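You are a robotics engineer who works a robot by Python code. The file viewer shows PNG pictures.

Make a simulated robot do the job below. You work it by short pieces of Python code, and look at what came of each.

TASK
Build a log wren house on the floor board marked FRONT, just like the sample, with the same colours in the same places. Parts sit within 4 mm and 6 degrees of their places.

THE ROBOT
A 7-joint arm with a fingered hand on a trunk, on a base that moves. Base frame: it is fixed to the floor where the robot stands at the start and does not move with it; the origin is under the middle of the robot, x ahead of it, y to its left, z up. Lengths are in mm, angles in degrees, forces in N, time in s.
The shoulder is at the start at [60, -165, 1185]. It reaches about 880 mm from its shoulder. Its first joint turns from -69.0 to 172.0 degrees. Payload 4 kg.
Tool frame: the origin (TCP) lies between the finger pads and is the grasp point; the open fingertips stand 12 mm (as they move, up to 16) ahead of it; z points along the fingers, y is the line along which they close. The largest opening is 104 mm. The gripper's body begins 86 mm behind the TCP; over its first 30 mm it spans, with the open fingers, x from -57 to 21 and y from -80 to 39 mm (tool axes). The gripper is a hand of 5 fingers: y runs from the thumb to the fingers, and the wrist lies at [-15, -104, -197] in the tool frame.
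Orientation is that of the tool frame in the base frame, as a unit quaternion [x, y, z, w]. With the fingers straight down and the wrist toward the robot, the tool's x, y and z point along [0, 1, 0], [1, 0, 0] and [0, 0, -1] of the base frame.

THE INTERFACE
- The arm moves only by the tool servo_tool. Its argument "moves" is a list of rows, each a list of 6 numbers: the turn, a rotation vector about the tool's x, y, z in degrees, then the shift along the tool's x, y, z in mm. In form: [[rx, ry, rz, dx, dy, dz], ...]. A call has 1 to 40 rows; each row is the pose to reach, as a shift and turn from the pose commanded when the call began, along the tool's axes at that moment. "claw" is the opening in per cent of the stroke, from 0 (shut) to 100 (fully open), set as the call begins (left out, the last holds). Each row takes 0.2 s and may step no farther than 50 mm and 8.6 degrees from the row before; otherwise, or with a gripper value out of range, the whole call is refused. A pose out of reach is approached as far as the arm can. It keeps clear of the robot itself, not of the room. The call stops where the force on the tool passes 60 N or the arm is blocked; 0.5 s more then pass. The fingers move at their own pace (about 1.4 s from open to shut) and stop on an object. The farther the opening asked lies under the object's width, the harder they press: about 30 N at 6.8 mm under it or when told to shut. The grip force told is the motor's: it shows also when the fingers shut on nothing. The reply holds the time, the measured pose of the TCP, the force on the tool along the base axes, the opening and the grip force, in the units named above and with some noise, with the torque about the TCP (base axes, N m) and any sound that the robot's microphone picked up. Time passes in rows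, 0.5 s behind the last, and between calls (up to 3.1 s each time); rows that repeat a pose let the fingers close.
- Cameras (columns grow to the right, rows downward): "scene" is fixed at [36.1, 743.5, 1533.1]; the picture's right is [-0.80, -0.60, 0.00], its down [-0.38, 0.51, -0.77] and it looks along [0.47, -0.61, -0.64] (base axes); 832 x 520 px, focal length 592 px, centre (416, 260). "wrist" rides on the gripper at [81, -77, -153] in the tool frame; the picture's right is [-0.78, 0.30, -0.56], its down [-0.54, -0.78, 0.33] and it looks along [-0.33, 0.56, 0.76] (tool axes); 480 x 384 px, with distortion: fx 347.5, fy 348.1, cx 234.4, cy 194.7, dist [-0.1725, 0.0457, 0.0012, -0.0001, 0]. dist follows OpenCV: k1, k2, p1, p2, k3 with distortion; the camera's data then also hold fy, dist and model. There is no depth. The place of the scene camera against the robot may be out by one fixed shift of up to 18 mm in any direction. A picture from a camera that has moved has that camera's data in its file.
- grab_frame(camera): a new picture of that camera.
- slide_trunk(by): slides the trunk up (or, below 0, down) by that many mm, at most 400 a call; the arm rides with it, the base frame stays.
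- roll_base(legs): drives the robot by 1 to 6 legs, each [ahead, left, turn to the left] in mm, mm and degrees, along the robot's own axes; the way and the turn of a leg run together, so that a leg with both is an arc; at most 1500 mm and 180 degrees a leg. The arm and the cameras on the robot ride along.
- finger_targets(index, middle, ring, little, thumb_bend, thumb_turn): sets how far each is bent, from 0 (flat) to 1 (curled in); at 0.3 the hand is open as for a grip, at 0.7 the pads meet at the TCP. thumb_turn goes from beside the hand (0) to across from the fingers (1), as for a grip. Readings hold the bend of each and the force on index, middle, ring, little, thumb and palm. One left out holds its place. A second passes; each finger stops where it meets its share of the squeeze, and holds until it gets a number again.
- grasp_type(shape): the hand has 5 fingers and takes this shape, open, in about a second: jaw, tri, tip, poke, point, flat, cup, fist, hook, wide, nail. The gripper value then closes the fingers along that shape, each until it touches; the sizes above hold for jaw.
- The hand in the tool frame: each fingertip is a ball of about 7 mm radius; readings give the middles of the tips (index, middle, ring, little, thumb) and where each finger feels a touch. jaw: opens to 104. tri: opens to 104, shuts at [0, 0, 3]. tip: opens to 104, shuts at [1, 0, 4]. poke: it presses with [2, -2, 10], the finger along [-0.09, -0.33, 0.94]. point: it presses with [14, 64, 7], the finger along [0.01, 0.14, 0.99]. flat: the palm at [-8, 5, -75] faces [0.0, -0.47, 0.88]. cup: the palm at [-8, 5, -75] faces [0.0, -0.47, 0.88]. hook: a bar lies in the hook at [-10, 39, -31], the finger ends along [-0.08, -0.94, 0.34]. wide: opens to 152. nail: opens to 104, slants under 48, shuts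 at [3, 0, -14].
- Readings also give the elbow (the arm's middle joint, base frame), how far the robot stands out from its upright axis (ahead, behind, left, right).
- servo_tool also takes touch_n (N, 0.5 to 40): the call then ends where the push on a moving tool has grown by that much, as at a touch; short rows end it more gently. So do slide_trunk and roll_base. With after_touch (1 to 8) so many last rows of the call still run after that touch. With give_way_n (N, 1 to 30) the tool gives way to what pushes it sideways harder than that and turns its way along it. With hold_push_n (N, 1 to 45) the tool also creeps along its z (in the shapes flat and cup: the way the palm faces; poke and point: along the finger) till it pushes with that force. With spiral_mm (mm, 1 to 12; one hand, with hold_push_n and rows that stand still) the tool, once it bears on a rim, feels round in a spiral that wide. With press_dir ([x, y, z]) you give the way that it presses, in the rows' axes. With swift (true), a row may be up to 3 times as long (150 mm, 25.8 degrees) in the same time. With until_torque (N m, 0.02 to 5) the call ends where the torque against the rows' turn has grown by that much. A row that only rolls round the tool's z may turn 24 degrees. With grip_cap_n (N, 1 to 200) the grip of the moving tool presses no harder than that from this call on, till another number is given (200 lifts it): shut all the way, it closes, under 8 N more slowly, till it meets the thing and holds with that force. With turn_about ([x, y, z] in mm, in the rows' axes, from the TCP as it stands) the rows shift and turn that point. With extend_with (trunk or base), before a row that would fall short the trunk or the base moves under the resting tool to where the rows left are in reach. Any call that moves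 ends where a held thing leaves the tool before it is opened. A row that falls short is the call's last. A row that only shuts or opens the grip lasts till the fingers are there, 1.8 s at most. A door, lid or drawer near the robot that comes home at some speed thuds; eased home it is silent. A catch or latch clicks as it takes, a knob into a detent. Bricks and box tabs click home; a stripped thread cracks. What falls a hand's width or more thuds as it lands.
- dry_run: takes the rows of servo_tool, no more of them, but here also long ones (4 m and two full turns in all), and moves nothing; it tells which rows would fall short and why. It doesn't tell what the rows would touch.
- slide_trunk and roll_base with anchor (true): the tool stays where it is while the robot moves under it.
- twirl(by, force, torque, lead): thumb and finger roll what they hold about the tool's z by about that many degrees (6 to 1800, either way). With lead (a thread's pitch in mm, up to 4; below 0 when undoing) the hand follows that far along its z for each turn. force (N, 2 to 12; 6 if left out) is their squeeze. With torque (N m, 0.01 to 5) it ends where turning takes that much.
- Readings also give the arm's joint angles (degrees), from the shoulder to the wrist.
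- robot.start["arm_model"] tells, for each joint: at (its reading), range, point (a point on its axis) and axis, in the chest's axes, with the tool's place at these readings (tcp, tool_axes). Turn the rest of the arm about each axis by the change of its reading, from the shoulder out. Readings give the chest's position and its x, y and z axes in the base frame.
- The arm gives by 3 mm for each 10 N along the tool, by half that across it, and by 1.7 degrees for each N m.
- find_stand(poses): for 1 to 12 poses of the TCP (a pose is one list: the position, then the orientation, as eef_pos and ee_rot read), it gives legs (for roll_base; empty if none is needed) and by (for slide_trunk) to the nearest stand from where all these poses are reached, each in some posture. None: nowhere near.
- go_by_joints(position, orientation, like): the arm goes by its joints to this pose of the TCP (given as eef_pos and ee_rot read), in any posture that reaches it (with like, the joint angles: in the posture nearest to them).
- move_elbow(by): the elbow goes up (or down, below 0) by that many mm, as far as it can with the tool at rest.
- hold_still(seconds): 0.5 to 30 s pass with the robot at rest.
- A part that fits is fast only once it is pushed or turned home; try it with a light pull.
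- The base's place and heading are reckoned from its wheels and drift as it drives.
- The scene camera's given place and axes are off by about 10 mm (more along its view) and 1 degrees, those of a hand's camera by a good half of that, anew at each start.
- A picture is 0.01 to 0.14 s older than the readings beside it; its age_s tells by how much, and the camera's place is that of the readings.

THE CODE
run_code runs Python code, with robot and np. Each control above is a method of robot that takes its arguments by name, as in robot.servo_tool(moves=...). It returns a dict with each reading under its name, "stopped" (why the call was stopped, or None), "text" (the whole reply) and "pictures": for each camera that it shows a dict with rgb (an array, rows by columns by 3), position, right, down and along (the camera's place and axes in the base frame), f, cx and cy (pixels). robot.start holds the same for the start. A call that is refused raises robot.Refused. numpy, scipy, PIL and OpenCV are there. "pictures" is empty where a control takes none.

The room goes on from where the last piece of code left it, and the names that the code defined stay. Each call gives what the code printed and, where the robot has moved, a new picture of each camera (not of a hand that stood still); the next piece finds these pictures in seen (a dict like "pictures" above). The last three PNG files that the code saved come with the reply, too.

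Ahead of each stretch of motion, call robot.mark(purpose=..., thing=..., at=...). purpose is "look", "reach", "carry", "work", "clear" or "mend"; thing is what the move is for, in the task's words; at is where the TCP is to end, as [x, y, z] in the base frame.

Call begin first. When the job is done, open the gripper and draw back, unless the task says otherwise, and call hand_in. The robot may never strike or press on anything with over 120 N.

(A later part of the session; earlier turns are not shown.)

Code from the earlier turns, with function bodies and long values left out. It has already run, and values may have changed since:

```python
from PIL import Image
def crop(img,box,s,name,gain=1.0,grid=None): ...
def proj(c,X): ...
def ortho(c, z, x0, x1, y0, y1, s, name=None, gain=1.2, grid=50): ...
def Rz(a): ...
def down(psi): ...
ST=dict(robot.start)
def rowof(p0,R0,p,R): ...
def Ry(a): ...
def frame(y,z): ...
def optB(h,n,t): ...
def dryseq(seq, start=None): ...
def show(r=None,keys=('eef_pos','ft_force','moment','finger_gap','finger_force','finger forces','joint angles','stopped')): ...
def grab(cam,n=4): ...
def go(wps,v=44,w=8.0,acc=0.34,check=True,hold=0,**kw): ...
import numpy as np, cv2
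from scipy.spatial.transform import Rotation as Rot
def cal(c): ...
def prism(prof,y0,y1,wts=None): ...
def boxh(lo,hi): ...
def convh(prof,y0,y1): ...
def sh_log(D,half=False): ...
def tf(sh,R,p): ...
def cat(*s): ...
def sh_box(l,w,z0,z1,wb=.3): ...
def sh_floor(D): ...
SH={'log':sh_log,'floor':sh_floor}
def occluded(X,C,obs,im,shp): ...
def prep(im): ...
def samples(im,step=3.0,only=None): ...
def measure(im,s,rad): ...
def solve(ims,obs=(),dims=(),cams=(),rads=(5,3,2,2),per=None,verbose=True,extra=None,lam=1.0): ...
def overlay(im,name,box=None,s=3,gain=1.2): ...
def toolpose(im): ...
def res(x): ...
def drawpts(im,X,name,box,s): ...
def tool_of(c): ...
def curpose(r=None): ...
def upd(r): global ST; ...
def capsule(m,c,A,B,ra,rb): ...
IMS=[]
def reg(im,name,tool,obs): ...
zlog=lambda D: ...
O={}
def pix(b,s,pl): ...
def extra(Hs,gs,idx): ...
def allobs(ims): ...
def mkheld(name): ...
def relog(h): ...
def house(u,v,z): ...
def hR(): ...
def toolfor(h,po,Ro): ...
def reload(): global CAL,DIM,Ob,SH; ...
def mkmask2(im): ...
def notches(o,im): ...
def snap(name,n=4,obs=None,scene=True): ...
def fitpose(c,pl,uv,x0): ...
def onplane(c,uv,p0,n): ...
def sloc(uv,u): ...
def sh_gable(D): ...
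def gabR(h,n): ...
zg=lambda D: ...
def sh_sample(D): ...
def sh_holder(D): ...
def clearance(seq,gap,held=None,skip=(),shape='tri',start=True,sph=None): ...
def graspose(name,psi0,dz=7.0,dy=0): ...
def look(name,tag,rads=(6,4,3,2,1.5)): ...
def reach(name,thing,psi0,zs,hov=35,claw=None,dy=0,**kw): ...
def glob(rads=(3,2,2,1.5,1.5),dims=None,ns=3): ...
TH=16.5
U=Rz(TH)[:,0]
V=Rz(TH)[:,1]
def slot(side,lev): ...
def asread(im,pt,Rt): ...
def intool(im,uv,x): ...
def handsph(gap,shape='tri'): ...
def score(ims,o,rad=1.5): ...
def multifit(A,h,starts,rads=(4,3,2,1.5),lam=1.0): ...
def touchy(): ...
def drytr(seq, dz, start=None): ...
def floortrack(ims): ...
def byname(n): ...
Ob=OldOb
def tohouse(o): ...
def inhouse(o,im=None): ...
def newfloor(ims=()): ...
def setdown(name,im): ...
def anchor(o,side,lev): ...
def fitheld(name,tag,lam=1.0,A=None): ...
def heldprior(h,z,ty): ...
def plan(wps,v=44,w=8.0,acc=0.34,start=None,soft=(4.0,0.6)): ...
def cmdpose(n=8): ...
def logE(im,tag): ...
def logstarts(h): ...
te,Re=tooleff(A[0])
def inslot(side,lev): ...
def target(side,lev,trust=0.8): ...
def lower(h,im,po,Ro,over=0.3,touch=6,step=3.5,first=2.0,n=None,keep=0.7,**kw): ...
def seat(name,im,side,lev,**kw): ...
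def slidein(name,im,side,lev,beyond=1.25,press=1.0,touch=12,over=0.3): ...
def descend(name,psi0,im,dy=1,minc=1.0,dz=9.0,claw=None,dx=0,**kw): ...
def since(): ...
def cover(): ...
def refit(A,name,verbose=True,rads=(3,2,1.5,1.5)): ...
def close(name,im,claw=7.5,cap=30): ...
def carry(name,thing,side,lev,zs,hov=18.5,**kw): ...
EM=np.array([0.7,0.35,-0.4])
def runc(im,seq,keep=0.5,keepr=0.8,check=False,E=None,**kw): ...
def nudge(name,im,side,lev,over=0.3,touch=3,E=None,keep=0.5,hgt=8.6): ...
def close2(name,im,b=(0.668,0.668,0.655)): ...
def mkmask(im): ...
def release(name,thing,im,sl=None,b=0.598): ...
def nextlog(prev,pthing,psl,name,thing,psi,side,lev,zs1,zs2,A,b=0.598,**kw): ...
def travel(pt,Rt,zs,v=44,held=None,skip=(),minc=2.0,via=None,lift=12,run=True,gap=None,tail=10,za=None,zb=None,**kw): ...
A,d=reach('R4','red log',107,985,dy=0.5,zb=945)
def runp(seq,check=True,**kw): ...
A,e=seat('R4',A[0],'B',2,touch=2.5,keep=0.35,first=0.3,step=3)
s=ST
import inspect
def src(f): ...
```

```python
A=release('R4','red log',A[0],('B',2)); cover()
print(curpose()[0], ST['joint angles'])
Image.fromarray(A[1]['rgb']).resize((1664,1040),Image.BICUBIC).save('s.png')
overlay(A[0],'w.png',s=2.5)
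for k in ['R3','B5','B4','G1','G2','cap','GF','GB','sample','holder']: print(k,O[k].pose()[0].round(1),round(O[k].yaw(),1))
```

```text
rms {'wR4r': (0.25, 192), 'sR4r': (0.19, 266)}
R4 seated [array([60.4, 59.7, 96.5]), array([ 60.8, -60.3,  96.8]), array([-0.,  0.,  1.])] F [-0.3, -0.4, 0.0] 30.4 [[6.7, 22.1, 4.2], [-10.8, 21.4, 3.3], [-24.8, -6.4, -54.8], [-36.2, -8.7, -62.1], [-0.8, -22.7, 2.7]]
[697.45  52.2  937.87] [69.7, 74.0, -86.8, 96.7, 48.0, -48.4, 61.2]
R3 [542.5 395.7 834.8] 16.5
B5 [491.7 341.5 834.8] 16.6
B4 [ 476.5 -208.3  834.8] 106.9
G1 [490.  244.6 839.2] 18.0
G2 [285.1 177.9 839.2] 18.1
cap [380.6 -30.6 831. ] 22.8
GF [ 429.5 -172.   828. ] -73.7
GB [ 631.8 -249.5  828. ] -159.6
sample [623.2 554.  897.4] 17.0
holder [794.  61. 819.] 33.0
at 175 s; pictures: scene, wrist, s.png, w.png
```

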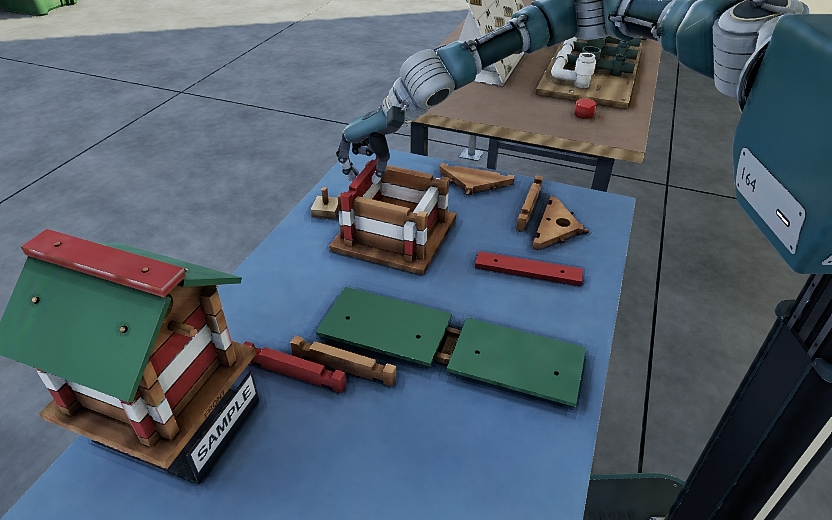

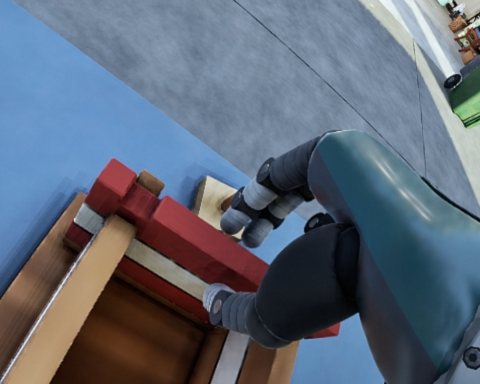

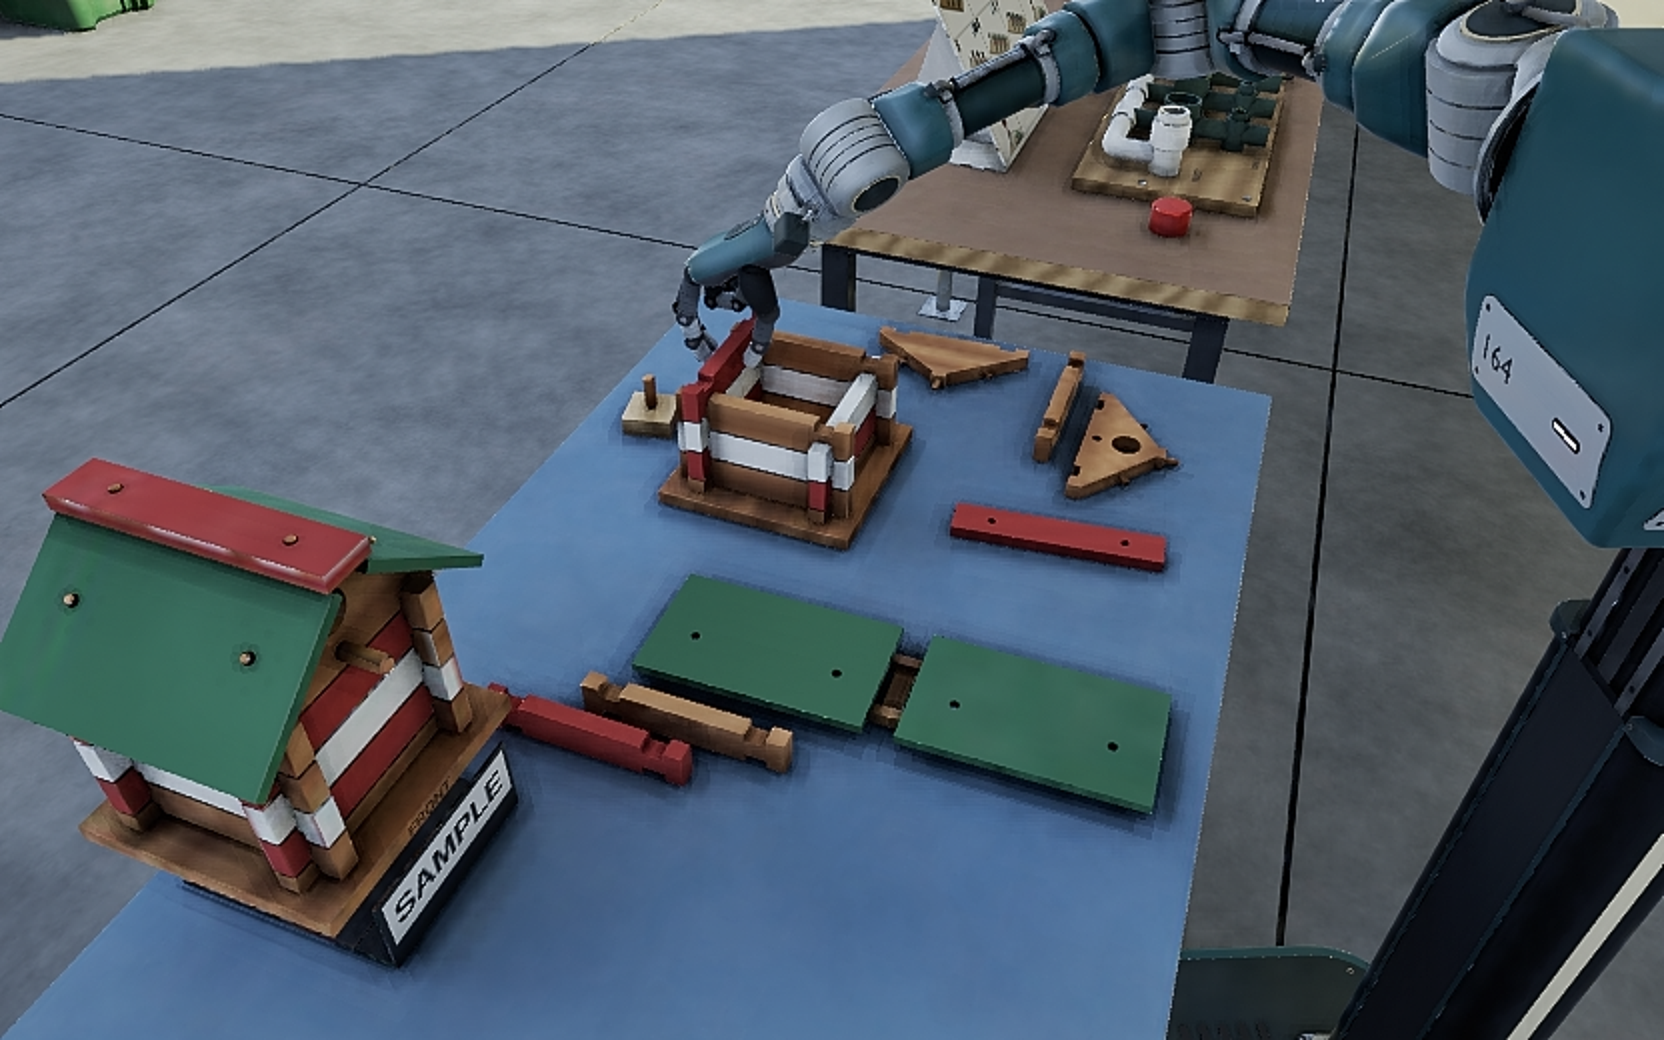

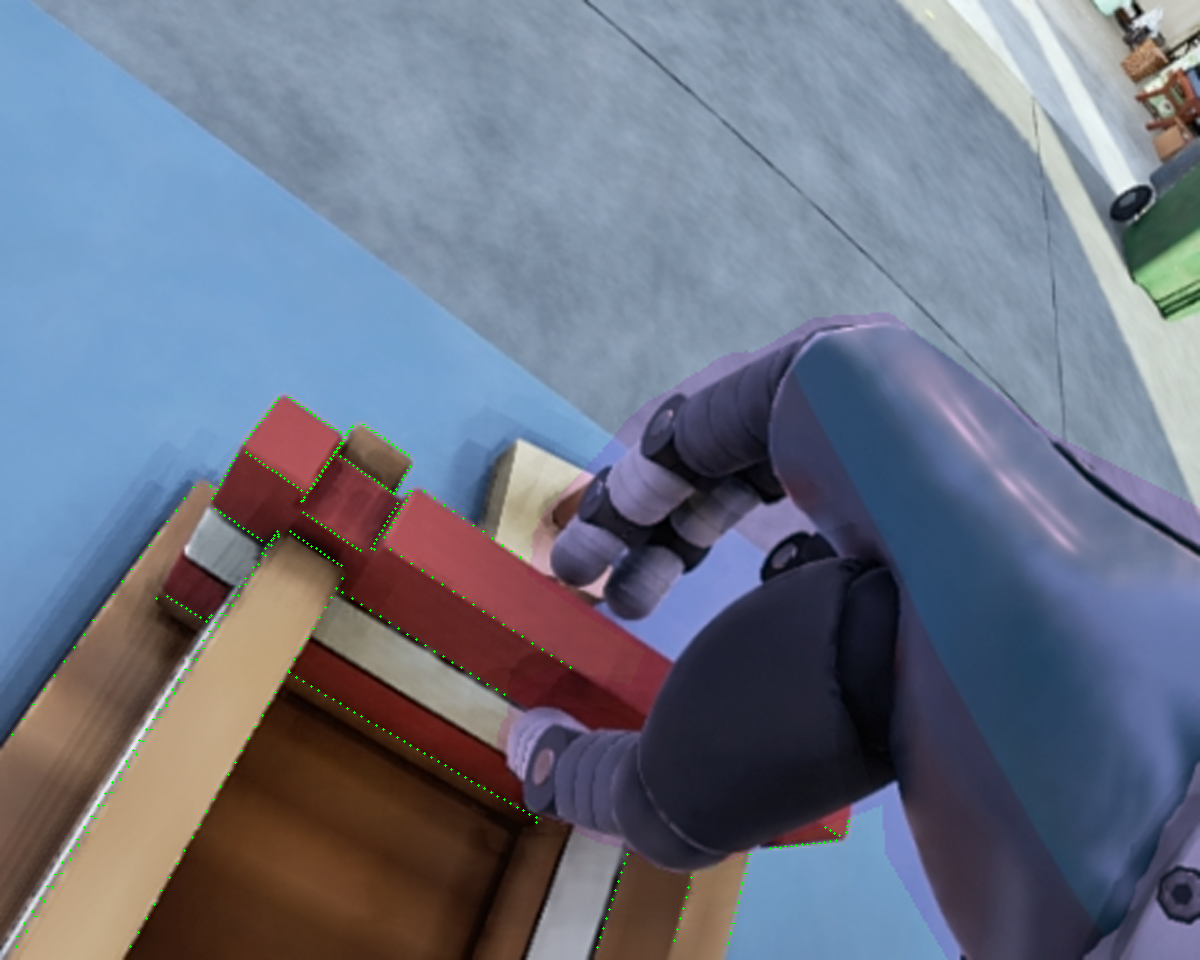

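```python
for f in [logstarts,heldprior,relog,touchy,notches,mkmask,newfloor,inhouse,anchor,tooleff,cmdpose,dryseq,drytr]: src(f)
pg,Rg=graspose('R3',107,dz=8,dy=0.5)
for tl in (0,10,15,20,25):
    for dx in (0,6,12):
        R=Rg@Ry(-tl); p=pg+dx*Rg[:,0]
        if tl==20 and dx==0: print(R.round(2))
        cl=clearance([(p-R[:,2]*80,R),(p-R[:,2]*40,R),(p,R)],27,start=False)
        print(tl,dx,cl)
```

```text
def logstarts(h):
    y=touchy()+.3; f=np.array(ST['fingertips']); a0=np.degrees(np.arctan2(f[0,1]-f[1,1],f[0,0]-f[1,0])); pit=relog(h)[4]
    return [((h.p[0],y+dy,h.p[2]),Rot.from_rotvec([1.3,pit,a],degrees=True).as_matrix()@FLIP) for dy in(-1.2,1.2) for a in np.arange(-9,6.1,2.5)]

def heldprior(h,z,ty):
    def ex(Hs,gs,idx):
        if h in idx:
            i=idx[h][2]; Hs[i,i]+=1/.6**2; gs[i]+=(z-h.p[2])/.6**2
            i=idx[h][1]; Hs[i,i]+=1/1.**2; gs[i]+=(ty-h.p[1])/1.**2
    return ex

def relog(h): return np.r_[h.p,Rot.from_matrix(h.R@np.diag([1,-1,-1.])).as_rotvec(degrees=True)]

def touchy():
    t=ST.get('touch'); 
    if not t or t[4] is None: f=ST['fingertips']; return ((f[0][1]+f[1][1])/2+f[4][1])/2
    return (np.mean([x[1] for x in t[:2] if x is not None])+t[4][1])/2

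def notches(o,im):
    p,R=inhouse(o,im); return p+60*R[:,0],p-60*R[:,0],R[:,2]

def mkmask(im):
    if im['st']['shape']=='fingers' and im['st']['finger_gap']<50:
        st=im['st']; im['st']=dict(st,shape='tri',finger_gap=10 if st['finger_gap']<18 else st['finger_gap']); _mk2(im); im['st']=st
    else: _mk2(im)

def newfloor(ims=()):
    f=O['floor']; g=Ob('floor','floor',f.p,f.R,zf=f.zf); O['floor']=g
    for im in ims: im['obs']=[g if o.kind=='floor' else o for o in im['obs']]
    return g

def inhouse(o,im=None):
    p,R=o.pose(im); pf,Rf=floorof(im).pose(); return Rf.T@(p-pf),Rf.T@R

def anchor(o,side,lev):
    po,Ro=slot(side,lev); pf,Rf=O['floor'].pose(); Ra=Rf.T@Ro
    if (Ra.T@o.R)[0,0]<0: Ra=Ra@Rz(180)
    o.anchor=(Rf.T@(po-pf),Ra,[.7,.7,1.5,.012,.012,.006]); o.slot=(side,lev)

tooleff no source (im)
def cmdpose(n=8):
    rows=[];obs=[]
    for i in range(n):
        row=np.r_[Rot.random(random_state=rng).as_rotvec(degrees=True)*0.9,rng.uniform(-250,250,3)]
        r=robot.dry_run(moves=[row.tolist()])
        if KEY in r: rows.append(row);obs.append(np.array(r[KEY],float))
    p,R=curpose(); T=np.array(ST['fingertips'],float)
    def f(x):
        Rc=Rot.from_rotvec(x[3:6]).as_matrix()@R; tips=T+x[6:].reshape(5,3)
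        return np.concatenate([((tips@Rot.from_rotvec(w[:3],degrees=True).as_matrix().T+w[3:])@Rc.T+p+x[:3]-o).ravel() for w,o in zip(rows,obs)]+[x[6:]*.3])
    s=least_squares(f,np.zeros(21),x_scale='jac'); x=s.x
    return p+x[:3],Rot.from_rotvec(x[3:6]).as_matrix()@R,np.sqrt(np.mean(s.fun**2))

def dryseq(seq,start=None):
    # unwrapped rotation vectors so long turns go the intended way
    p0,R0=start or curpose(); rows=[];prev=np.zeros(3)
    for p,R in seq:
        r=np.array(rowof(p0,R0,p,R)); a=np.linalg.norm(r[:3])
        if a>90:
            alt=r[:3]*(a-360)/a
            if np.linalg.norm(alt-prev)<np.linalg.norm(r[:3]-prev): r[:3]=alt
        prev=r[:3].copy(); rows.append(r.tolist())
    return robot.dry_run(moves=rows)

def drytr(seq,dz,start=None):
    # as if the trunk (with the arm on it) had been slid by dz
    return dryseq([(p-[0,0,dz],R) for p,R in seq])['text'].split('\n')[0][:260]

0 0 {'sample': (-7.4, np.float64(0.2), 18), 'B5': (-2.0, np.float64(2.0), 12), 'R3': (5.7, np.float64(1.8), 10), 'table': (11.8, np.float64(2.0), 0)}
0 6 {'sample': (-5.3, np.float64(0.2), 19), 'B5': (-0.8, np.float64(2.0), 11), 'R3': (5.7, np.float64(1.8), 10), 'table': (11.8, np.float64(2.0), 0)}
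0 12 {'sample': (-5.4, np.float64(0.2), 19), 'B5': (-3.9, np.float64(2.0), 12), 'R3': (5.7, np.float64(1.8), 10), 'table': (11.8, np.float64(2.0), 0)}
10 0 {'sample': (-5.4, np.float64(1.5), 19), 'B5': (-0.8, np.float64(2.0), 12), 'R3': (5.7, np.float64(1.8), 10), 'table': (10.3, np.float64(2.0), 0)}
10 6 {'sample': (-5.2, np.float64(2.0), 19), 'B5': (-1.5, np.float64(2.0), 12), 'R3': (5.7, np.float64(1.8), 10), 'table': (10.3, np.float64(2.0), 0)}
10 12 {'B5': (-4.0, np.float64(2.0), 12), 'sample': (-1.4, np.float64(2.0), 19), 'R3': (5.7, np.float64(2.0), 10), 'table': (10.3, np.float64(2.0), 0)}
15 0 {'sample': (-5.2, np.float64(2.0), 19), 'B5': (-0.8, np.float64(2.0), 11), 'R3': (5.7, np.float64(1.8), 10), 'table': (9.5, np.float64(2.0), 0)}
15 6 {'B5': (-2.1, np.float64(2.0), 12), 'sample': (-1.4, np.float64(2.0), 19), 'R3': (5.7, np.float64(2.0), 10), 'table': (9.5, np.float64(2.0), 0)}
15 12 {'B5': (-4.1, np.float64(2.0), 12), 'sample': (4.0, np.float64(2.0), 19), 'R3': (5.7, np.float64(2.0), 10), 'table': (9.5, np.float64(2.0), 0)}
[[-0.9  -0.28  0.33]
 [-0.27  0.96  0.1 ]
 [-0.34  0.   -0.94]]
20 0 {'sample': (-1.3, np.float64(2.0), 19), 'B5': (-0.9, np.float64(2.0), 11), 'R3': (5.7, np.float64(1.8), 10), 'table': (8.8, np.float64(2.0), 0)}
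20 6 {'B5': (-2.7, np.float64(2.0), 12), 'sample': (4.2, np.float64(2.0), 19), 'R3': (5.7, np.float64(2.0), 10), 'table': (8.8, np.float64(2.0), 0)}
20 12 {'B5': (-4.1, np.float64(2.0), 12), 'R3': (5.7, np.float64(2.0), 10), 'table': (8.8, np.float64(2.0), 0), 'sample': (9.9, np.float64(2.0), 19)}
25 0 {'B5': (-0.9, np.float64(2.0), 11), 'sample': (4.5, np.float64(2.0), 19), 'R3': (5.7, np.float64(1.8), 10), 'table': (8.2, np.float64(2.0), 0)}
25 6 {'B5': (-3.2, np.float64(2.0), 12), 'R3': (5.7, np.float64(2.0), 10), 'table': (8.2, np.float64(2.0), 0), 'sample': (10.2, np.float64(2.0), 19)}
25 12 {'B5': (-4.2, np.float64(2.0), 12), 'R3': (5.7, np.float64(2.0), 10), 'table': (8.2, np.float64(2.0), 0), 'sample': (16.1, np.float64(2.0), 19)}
at 175 s; pictures: none, as the robot has not moved
```

```python
def gp3(dz=10,dy=4.2,dx=4,tl=22):
    pg,Rg=graspose('R3',107,dz=dz,dy=dy); return pg+dx*Rg[:,0],Rg@Ry(-tl)
for dz in (9,10,11):
  for dy in (3.5,4.2,5):
    p,R=gp3(dz,dy); print(dz,dy,{k:v[0] for k,v in clearance([(p+[0,0,35]-12*U,R),(p+[0,0,15],R),(p,R)],30,start=False).items()})
pg,Rg=gp3()
ph=pg-Rg[:,2]*38
p,R=curpose()
seq=plan([(p+[0,0,14],R),(p+[0,0,50],R),(house(-20,60,165),None),(pg-Rg[:,2]*130,Rg),(pg-Rg[:,2]*60,Rg),(ph,Rg)],start=(p,R))
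print(len(seq),clearance(seq,30)); r=dryseq(seq); print(r['text'][:600])
w=[(p+[0,0,14],R),(p+[0,0,50],R),(pg-Rg[:,2]*140-20*V,Rg),(pg-Rg[:,2]*60,Rg),(ph,Rg)]
seq=plan(w,start=(p,R)); print(len(seq),clearance(seq,30)); r=dryseq(seq); print(r['text'][:600])
pt=house(-60,4,107);Rt=down(16.5)@Ry(-22)
r=dryseq(seq[::2]+plan([(pg+[0,0,150],Rg),(pt+[0,0,60],Rt),(pt,Rt)],start=(ph,Rg))[::2]); print(r['text'][:600])
```

```text
9 3.5 {'B5': -0.2, 'sample': 4.0, 'R3': 4.2, 'table': 9.6}
9 4.2 {'B5': 0.1, 'R3': 3.5, 'sample': 3.9, 'table': 9.6}
9 5 {'B5': 0.4, 'R3': 2.7, 'sample': 3.9, 'table': 9.6}
10 3.5 {'B5': 0.1, 'sample': 4.0, 'R3': 4.2, 'table': 10.6}
10 4.2 {'B5': 0.6, 'R3': 3.5, 'sample': 3.9, 'table': 10.6}
10 5 {'B5': 1.1, 'R3': 2.7, 'sample': 3.9, 'table': 10.6}
11 3.5 {'B5': 0.5, 'sample': 4.0, 'R3': 4.2, 'table': 11.6}
11 4.2 {'B5': 1.0, 'R3': 3.5, 'sample': 3.9, 'table': 11.6}
11 5 {'B5': 1.5, 'R3': 2.7, 'sample': 3.9, 'table': 11.6}
19 {'R4': (7.1, np.float64(0.5), 10), 'sample': (18.2, np.float64(19.0), 19), 'W1': (21.8, np.float64(0.2), 10), 'R3': (22.1, np.float64(19.0), 10)}
every row is in reach
fingertips at the last pose, as now bent (base frame): [[512.0, 411.0, 873.0], [527.0, 416.0, 880.0], [526.0, 386.0, 940.0], [534.0, 386.0, 950.0], [531.0, 370.0, 877.0]]
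17 {'R4': (7.1, np.float64(0.5), 10), 'sample': (18.2, np.float64(17.0), 19), 'W1': (21.9, np.float64(0.2), 10), 'R3': (22.1, np.float64(17.0), 10)}
every row is in reach
fingertips at the last pose, as now bent (base frame): [[512.0, 411.0, 873.0], [527.0, 416.0, 880.0], [526.0, 386.0, 940.0], [534.0, 386.0, 950.0], [531.0, 370.0, 877.0]]
every row is in reach
fingertips at the last pose, as now bent (base frame): [[600.0, 28.0, 940.0], [605.0, 13.0, 946.0], [574.0, 14.0, 1006.0], [574.0, 6.0, 1017.0], [559.0, 9.0, 943.0]]
at 175 s; pictures: scene, wrist
```

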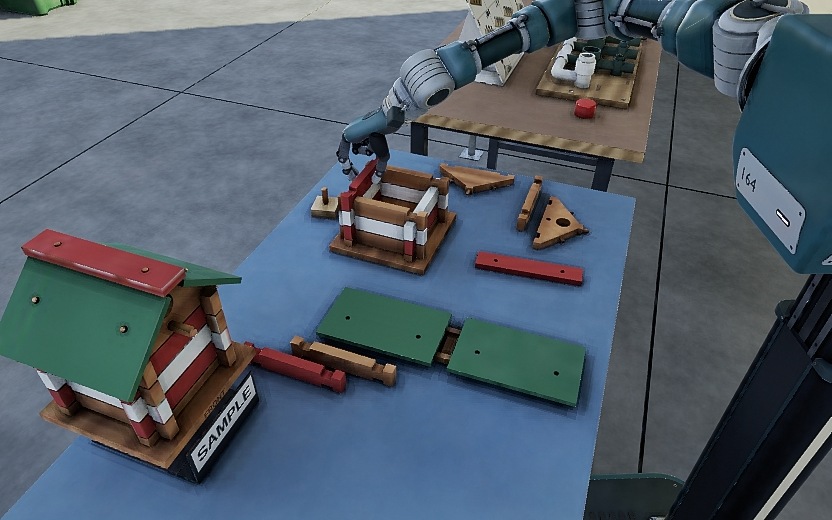

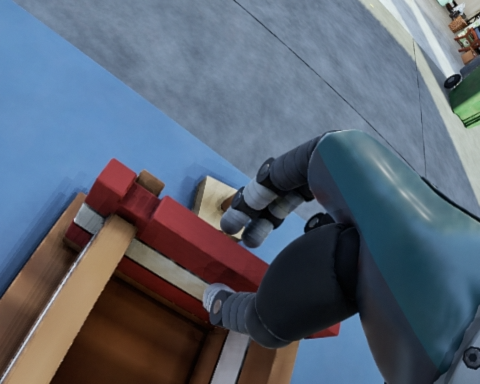

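```python
pg,Rg=gp3(dz=10.5,dy=4.4,dx=2,tl=25); ph=pg-Rg[:,2]*36
p,R=curpose()
w=[(p+[0,0,14],R),(p+[0,0,50],R),(pg-Rg[:,2]*140-20*V,Rg),(pg-Rg[:,2]*60,Rg),(ph,Rg)]
seq=plan(w,start=(p,R)); print(len(seq),clearance(seq,30))
robot.mark(purpose='reach',thing='red log',at=pg.tolist())
runp(seq)
A,d=look('R3','a')
old=O['B5'].p.copy(); solve(A,[O['B5']],rads=(4,3,2,1.5)); print('B5 moved',O['B5'].p-old)
overlay(A[0],'w.png',s=2.5)
crop(A[1]['rgb'],(130,180,450,420),4,'s.png',gain=1.3)
```

```text
18 {'R4': (7.1, np.float64(0.5), 10), 'R3': (20.2, np.float64(18.0), 10), 'B5': (20.4, np.float64(18.0), 10), 'sample': (20.9, np.float64(18.0), 19)}
  ran 18 rows; exec err uvz [-0.4  1.3 -0.4] [ 0.01  0.   -0.23] F [0.7, 0.3, -0.2] q [ 73.  31. -99.  80.  57. -30.  -8.] 
rms {'wR3a': (0.25, 62), 'sR3a': (0.2, 8)}
R3 moved [0.1 0.1 0. ] 0.1 sd [0.17 0.15 0.  ]
rms {'wR3a': (0.19, 106), 'sR3a': (0.19, 14)}
B5 moved [-0.17  0.01  0.  ]
at 178 s; pictures: scene, wrist, w.png, s.png
```

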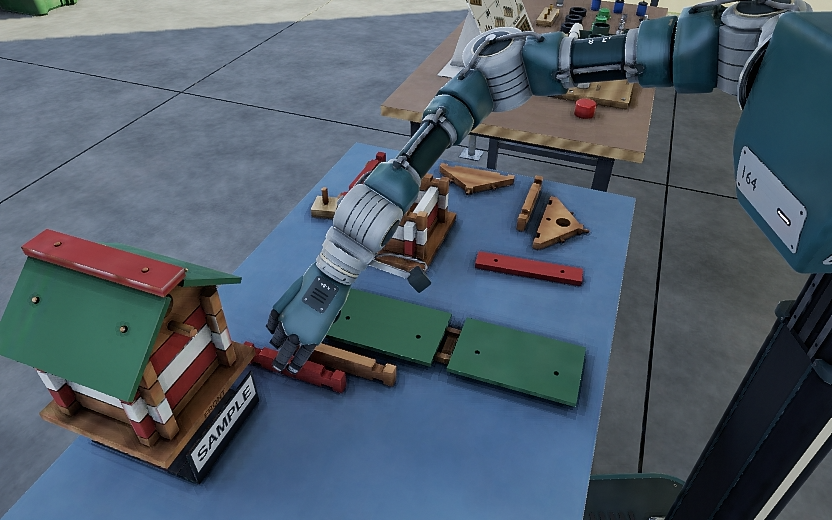

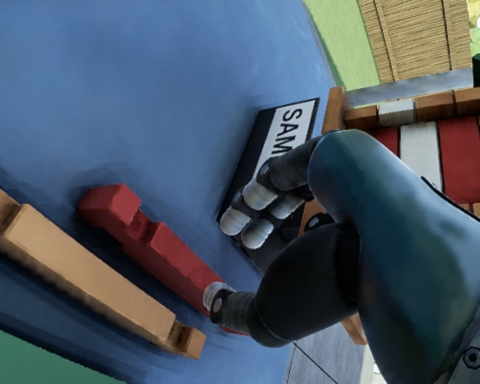

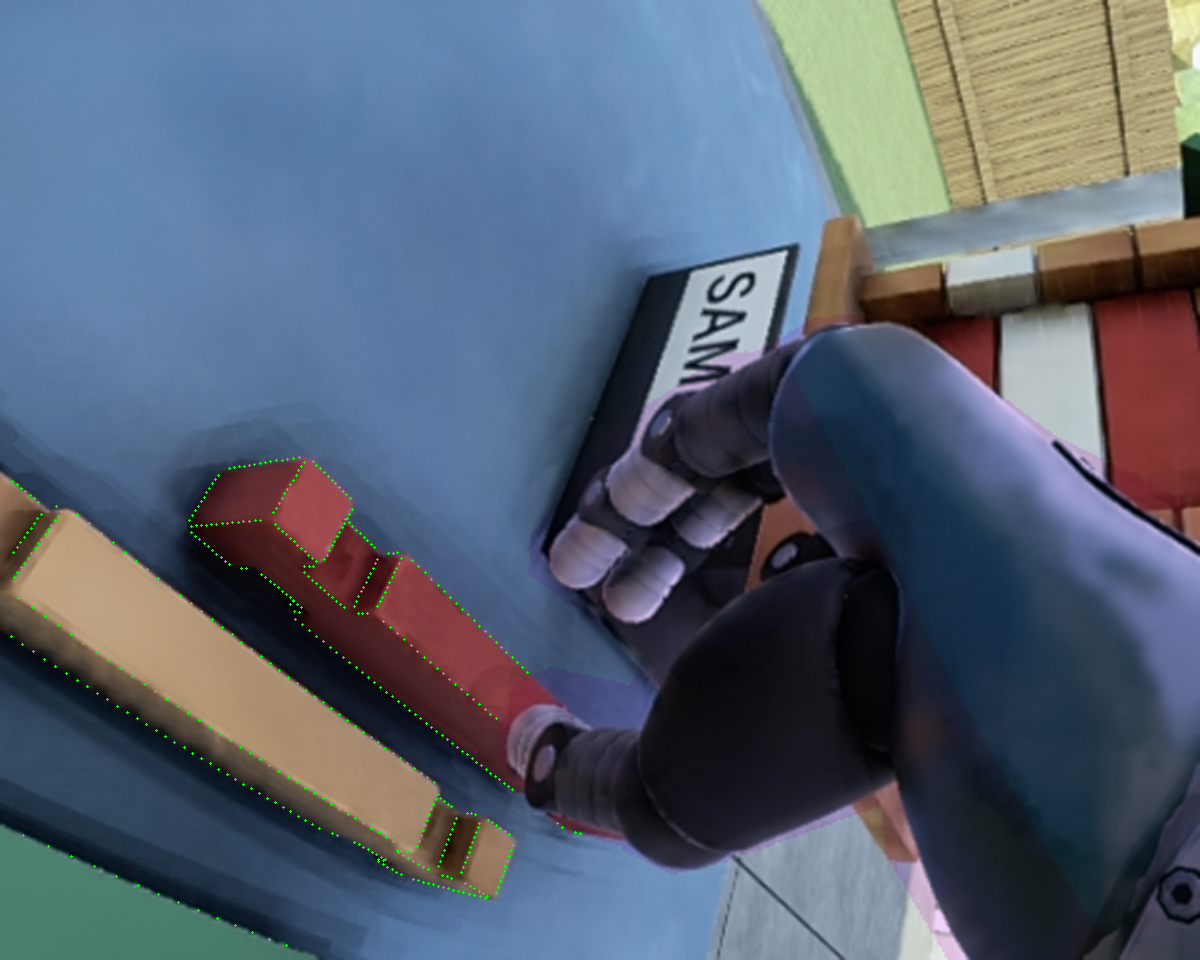

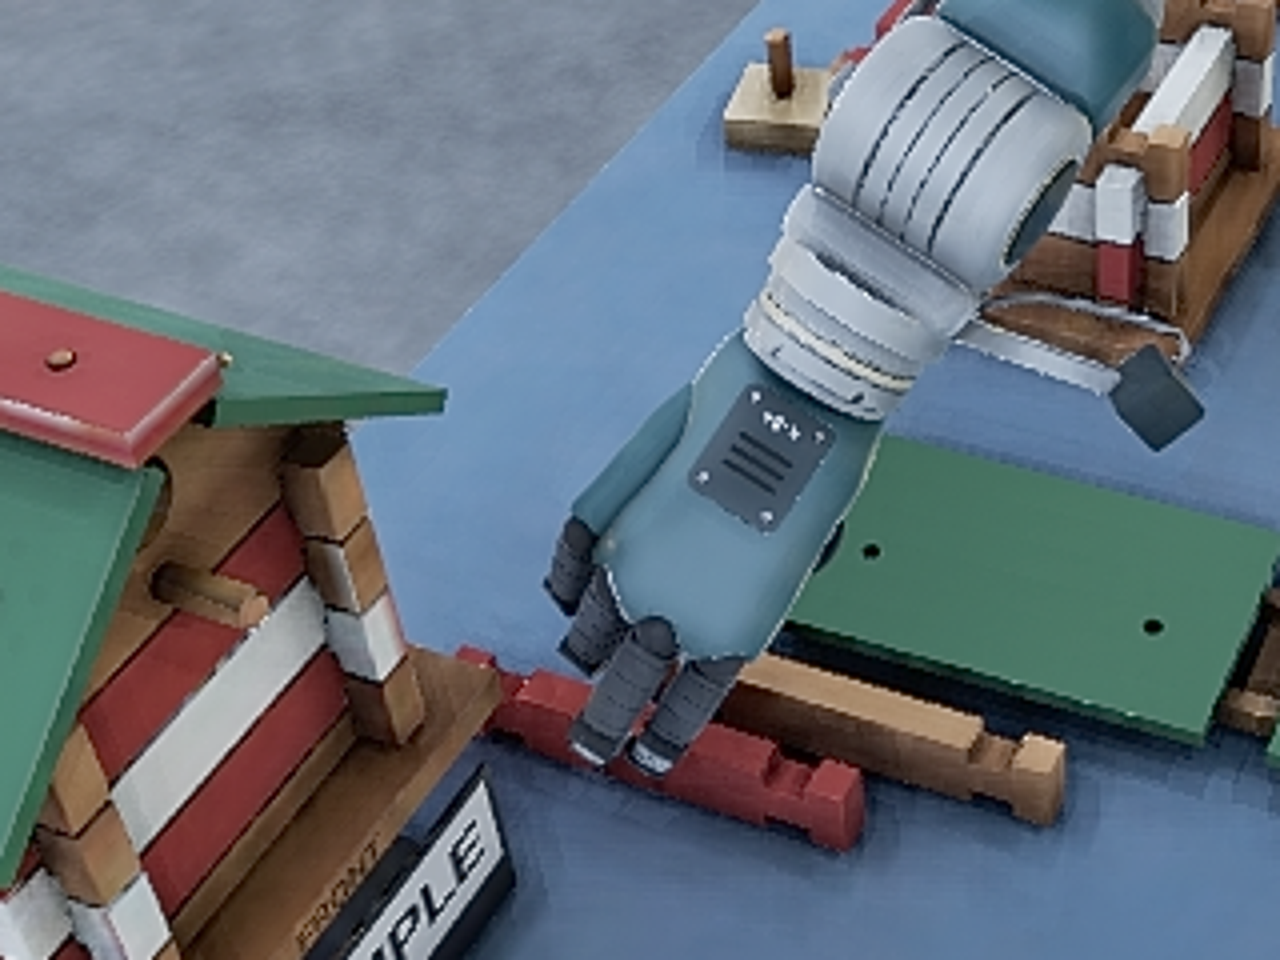

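```python
def drawsph(im,S_,box,s,name,pts=None,gain=1.3):
    c=cal(im); te,Re=tooleff(A[0]); crop(im['rgb'],box,s,name,gain=gain); a=np.array(Image.open(name))
    X=S_[:,:3]@Re.T+te; uv=proj(c,X); d=(X-c['position'])@c['along']
    for (u,v),r,dd in zip(uv,S_[:,3],d): cv2.circle(a,(int((u-box[0]+.5)*s),int((v-box[1]+.5)*s)),int(r*c['f']/dd*s),(255,255,0),1)
    if pts is not None:
        for u,v in proj(c,np.array(pts)): cv2.drawMarker(a,(int((u-box[0]+.5)*s),int((v-box[1]+.5)*s)),(0,255,255),cv2.MARKER_CROSS,12,1)
    Image.fromarray(a).save(name)
ps,Rs=O['sample'].pose(); cs=[ps+Rs@[sx*95,sy*95,z] for sx,sy in((-1,-1),(-1,1)) for z in(0,-12)]
drawsph(A[1],handsph(30),(200,230,400,400),6,'s.png',cs)
drawsph(A[0],handsph(30)[:20],(180,60,480,384),3.5,'w.png',cs)
```

```text
at 178 s; pictures: s.png, w.png
```

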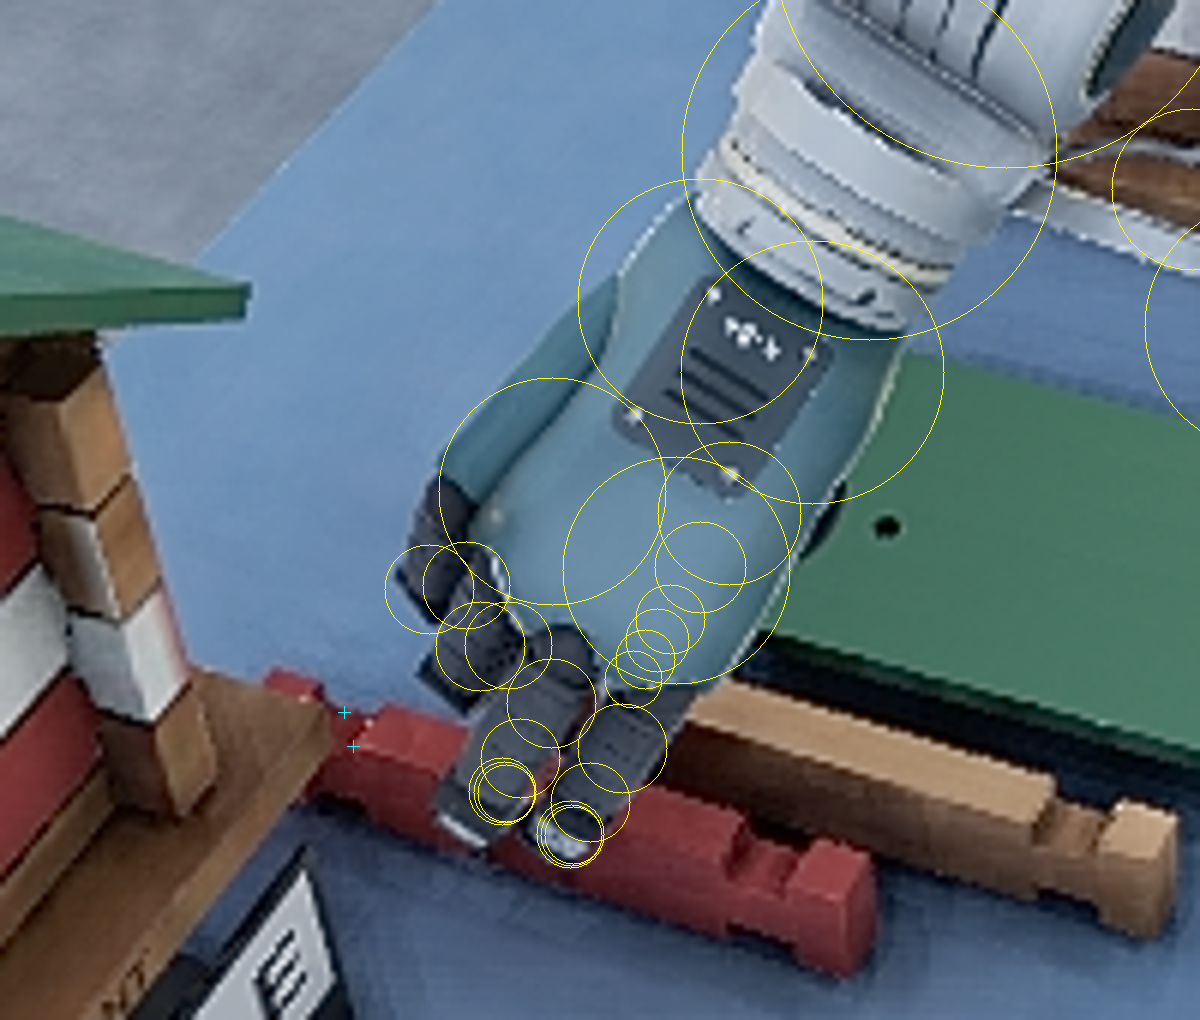

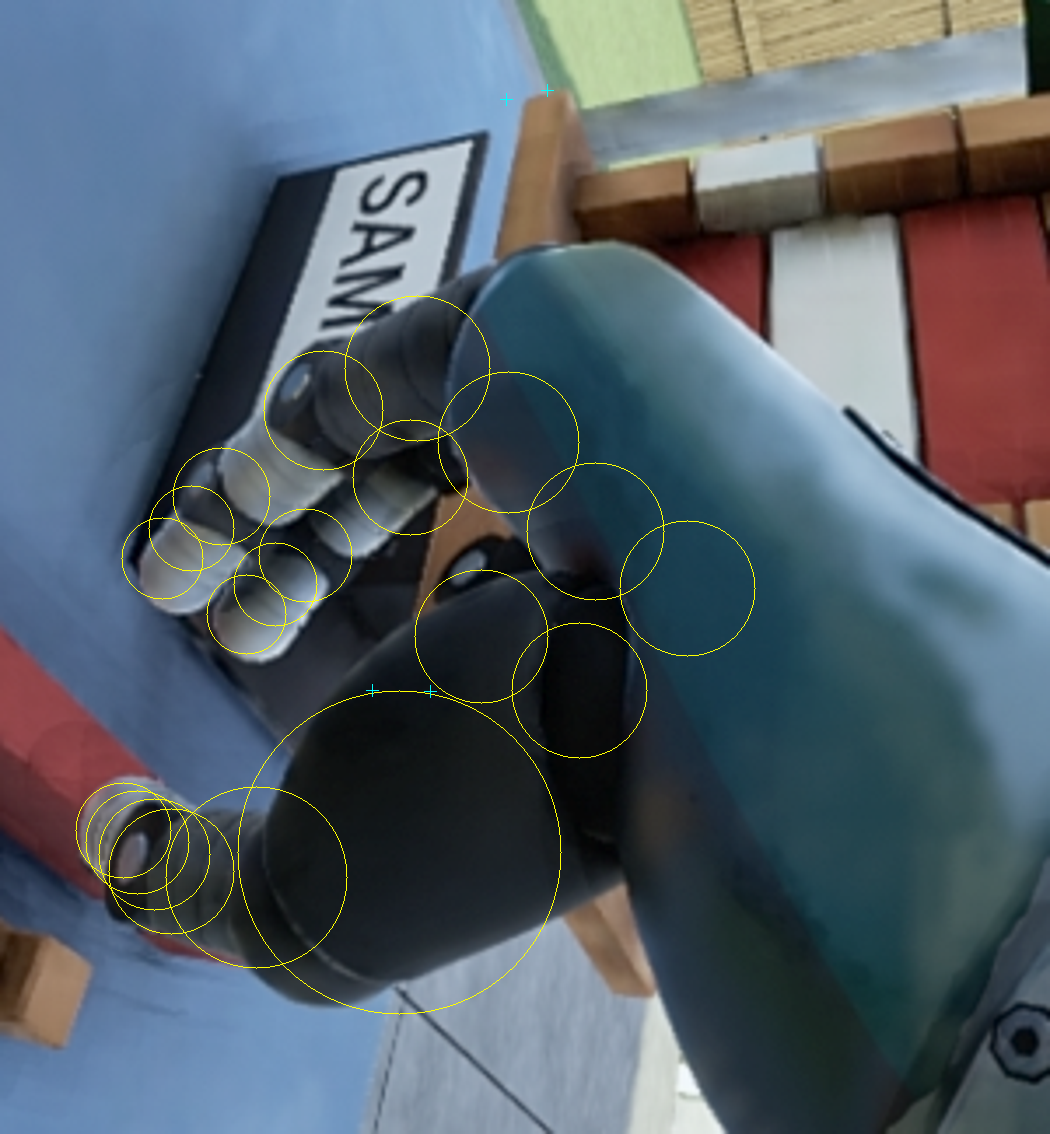

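```python
pg,Rg=gp3(dz=10.5,dy=4.4,dx=2,tl=25); st=tooleff(A[0])
seq=plan([(pg-Rg[:,2]*28,Rg),(pg-Rg[:,2]*14,Rg),(pg,Rg)],v=14,start=st,acc=.6,soft=(4,.8))
print(clearance(seq,30))
runc(A[0],seq,keep=.7,check=True,touch_n=4); print(ST['finger forces'],ST['finger_gap'],ST['touch'])
A,d=look('R3','g',rads=(4,3,2,1.5)); te,Re=tooleff(A[0]); e=Re.T@(O['R3'].pose()[0]-te); print('in tool',e.round(1))
old=O['B5'].p.copy(); solve(A,[O['B5']],rads=(4,3,2,1.5)); print('B5 moved',O['B5'].p-old)
overlay(A[0],'w.png',s=2.5)
```

```text
{'B5': (1.9, np.float64(4.0), 13), 'R3': (3.3, np.float64(3.2), 10), 'sample': (5.6, np.float64(4.0), 19), 'table': (10.7, np.float64(4.0), 0)}
E wR3a [ 0.88  1.2  -1.05 -0.07  0.24 -0.29  1.06  1.91 -0.79]
  ran 4 F [-0.3, 0.1, -0.7] M [0.01, 0.02, 0.0] 
Traceback (most recent call last):
  File "code92", line 4, in <module>
    runc(A[0],seq,keep=.7,check=True,touch_n=4); print(ST['finger forces'],ST['finger_gap'],ST['touch'])
                                                                                            ~~^^^^^^^^^
KeyError: 'touch'
at 180 s; pictures: scene, wrist
```

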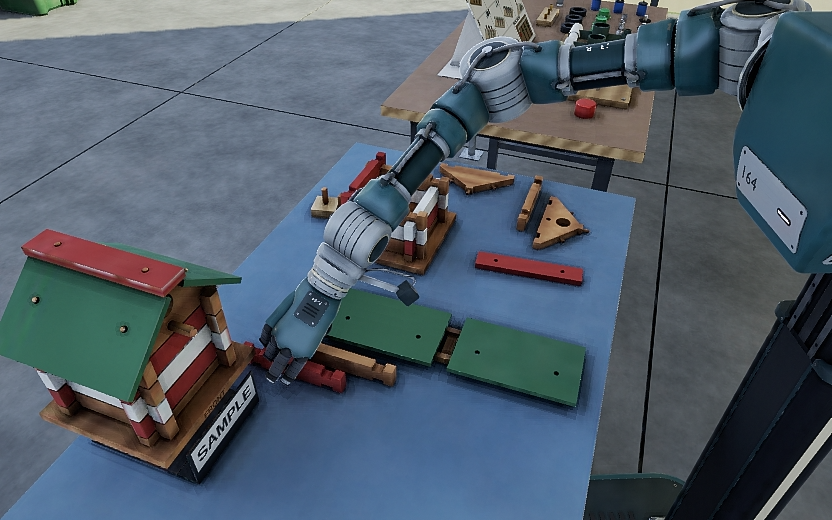

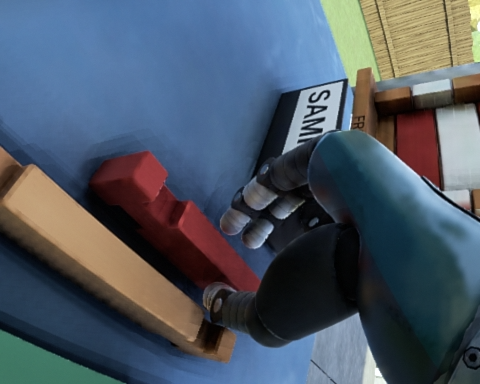

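```python
print(ST['finger forces'],ST['finger_gap'])
A,d=look('R3','g',rads=(4,3,2,1.5)); te,Re=tooleff(A[0]); e=Re.T@(O['R3'].pose()[0]-te); print('in tool',e.round(1))
old=O['B5'].p.copy(); solve(A,[O['B5']],rads=(4,3,2,1.5)); print('B5 moved',O['B5'].p-old)
assert abs(e[1]+4.4)<2.5
sh=-e[1]/150
h=close2('R3',A[0],b=(0.668+sh,0.668+sh,0.655-sh))
overlay(IMS[-1] if isinstance(IMS,list) else list(IMS.values())[-1],'w.png',s=2.5)
```

```text
[0.1, 0.0, 0.1, 0.0, 0.0, 0.0] 29.5
rms {'wR3g': (0.29, 54), 'sR3g': (0.39, 3)}
R3 moved [1.2 0.3 0. ] -0.0 sd [0.16 0.16 0.  ]
in tool [ 2.9 -5.8 10. ]
rms {'wR3g': (0.26, 87), 'sR3g': (0.19, 14)}
B5 moved [1.35 0.43 0.  ]
grip 13.3 [0.7, 0.7, 0.95, 0.96, 0.62, 1.0] [2.0, 2.2, 0.0, 0.0, 4.3, 0.0] [[5.2, 7.3, 3.5], [-11.0, 5.8, 4.2], [-24.8, -6.4, -54.8], [-36.2, -8.7, -62.1], [-0.2, -20.8, 4.2]] [[5.2, 2.0, 2.7], [-10.7, 1.3, 4.5], None, None, [-0.9, -15.3, 3.5]] F [-0.6, -0.3, 0.7] fingers
in hand [ 2.64 -6.52 10.59 -2.55 24.86  2.3 ] score 80 z before 10.0
at 182 s; pictures: scene, wrist, w.png
```

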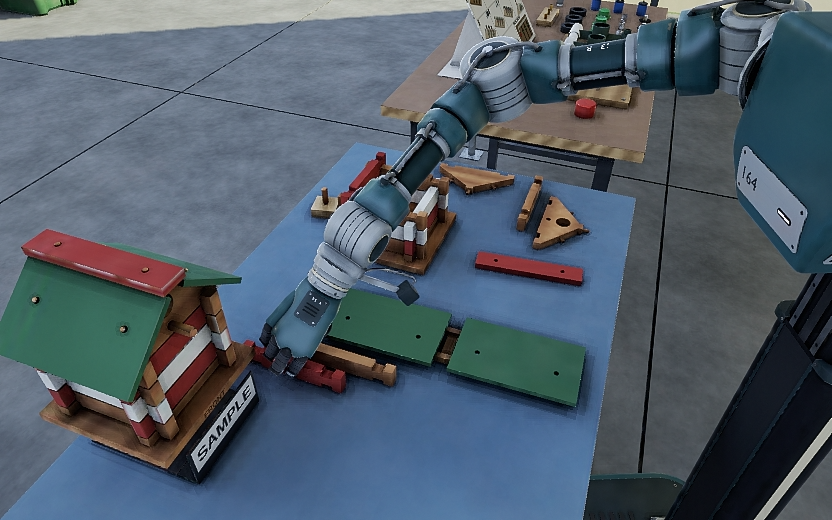

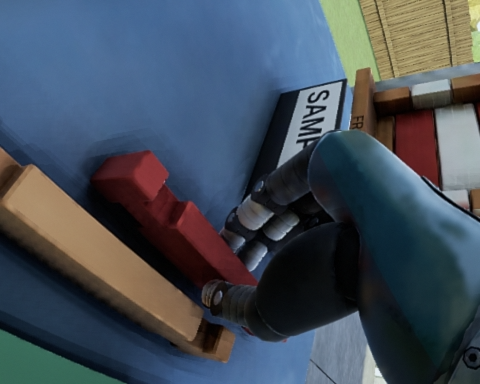

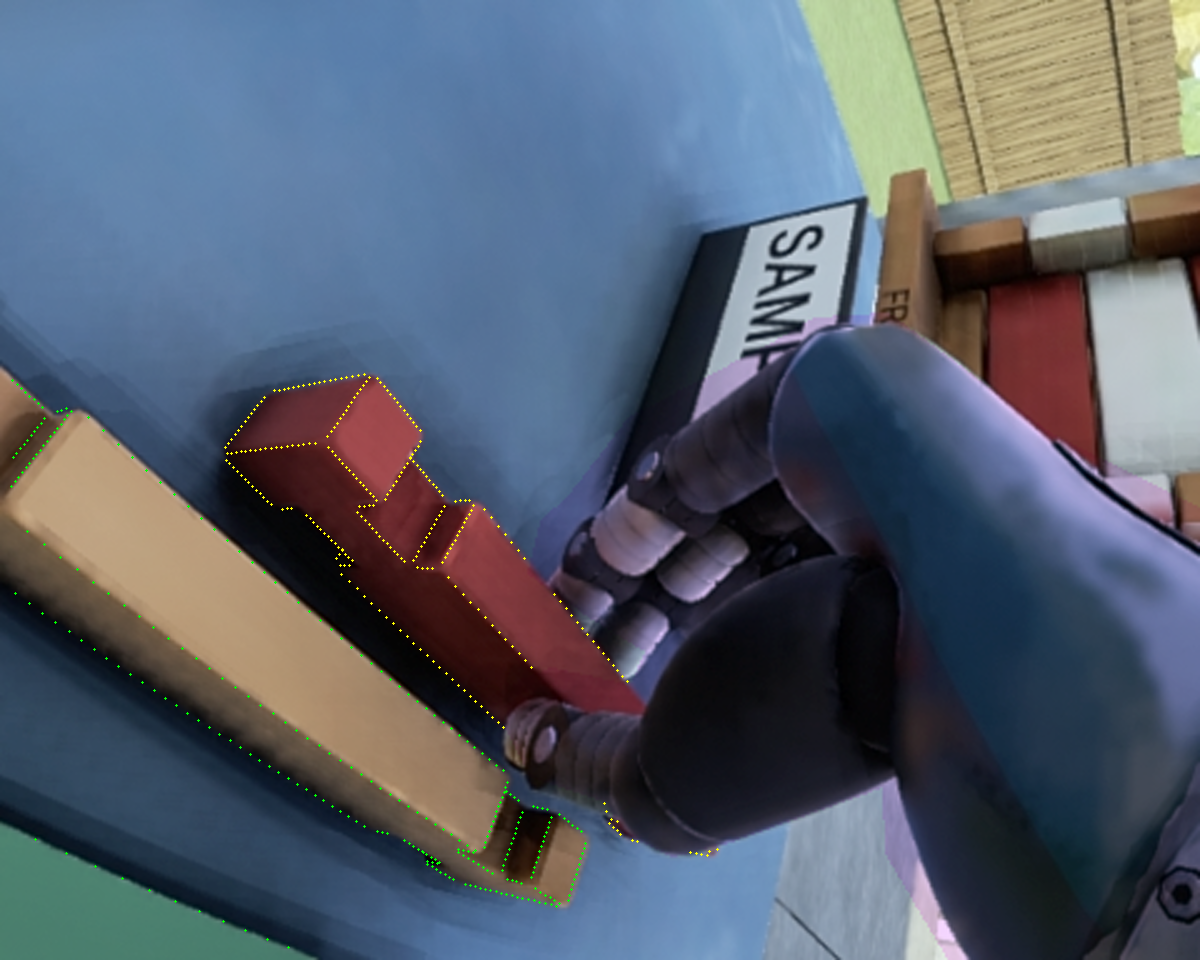

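```python
h=O['R3']; po,Ro=target('F',2); pt,Rt=toolfor(h,po,Ro); p,R=curpose()
w=[(p-R[:,2]*25,R),(p-R[:,2]*90-10*V,R),(np.r_[p[:2]-45*U[:2]-50*V[:2],1010],None),(pt+[0,0,85]+25*V,Rt),(pt+[0,0,45],Rt),(pt+[0,0,28.5],Rt),(pt+[0,0,18.5],Rt)]
w[2]=(w[2][0],Rz(-20)@R)
seq=plan(w,start=(p,R)); cl=clearance(seq,16,h); print(len(seq),cl,dryseq(seq)['text'][:100])
assert min(v[0] for v in cl.values())>1.5
robot.mark(purpose='carry',thing='red log',at=pt.tolist())
runp(seq); A=fitheld('R3','p'); refit(A,'R3'); logE(A[0],'R3p'); print(ST['finger forces'],ST['finger_gap'])
overlay(A[0],'w.png',s=2.5); overlay(A[1],'s.png',(300,110,500,290),5)
```

```text
target [[-60.0, 60.12, 96.7], [-59.93, -60.45, 96.7]] 96.7
18 {'B2': (4.7, np.float64(18.0), 83), 'B1': (4.9, np.float64(18.0), 71), 'sample': (6.0, np.float64(0.2), 19), 'B5': (9.2, np.float64(0.2), 13)} every row is in reach
fingertips at the last pose, as now bent (base frame): [[592.0, 23.0, 953.0], 
  ran 18 rows; exec err uvz [ 0.3 -1.   0.3] [-0.18 -0.11  0.04] F [-0.6, -0.5, -0.1] q [ 72.  71. -91. 119.  36. -88.  67.] 
rms {'wR3p': (0.28, 398), 'sR3p': (0.2, 224)}
in hand [ 3.25 -5.07 10.48 -1.87 25.14  6.1 ] free [ 3.02 -4.83 11.21] score 102 touch y [-6.8 -6. ] dp [-0.07 -0.53 -0.25] floor [638.98  33.29] 16.37
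notches [array([-53.94,  59.91, 115.33]), array([-61.5 , -59.85, 115.38]), array([-0.,  0.,  1.])]
W1[[60.0, 60.0, 64.7], [60.0, -60.0, 64.7]] B2[[-60.4, 59.9, 80.6], [59.6, 59.6, 80.6]] B1[[-60.1, -60.4, 80.8], [59.9, -60.3, 80.9]] R4[[60.3, 59.5, 96.5], [60.9, -60.5, 96.5]]
floor [639.21  33.52] 16.34 in hand [ 3.26 -5.06 10.48 -1.87 25.14  6.09] notches [array([-54.24,  59.72, 115.27]), array([-61.65, -60.05, 115.31]), array([-0.,  0.,  1.])] dp [-0.2  -0.35 -0.23]
E R3p [ 0.56  0.21  0.32 -0.18  0.24 -0.16  0.38 -0.29  0.33]
[2.6, 1.6, 0.0, 0.1, 4.1, 0.1] 13.2
at 186 s; pictures: scene, wrist, w.png, s.png
```

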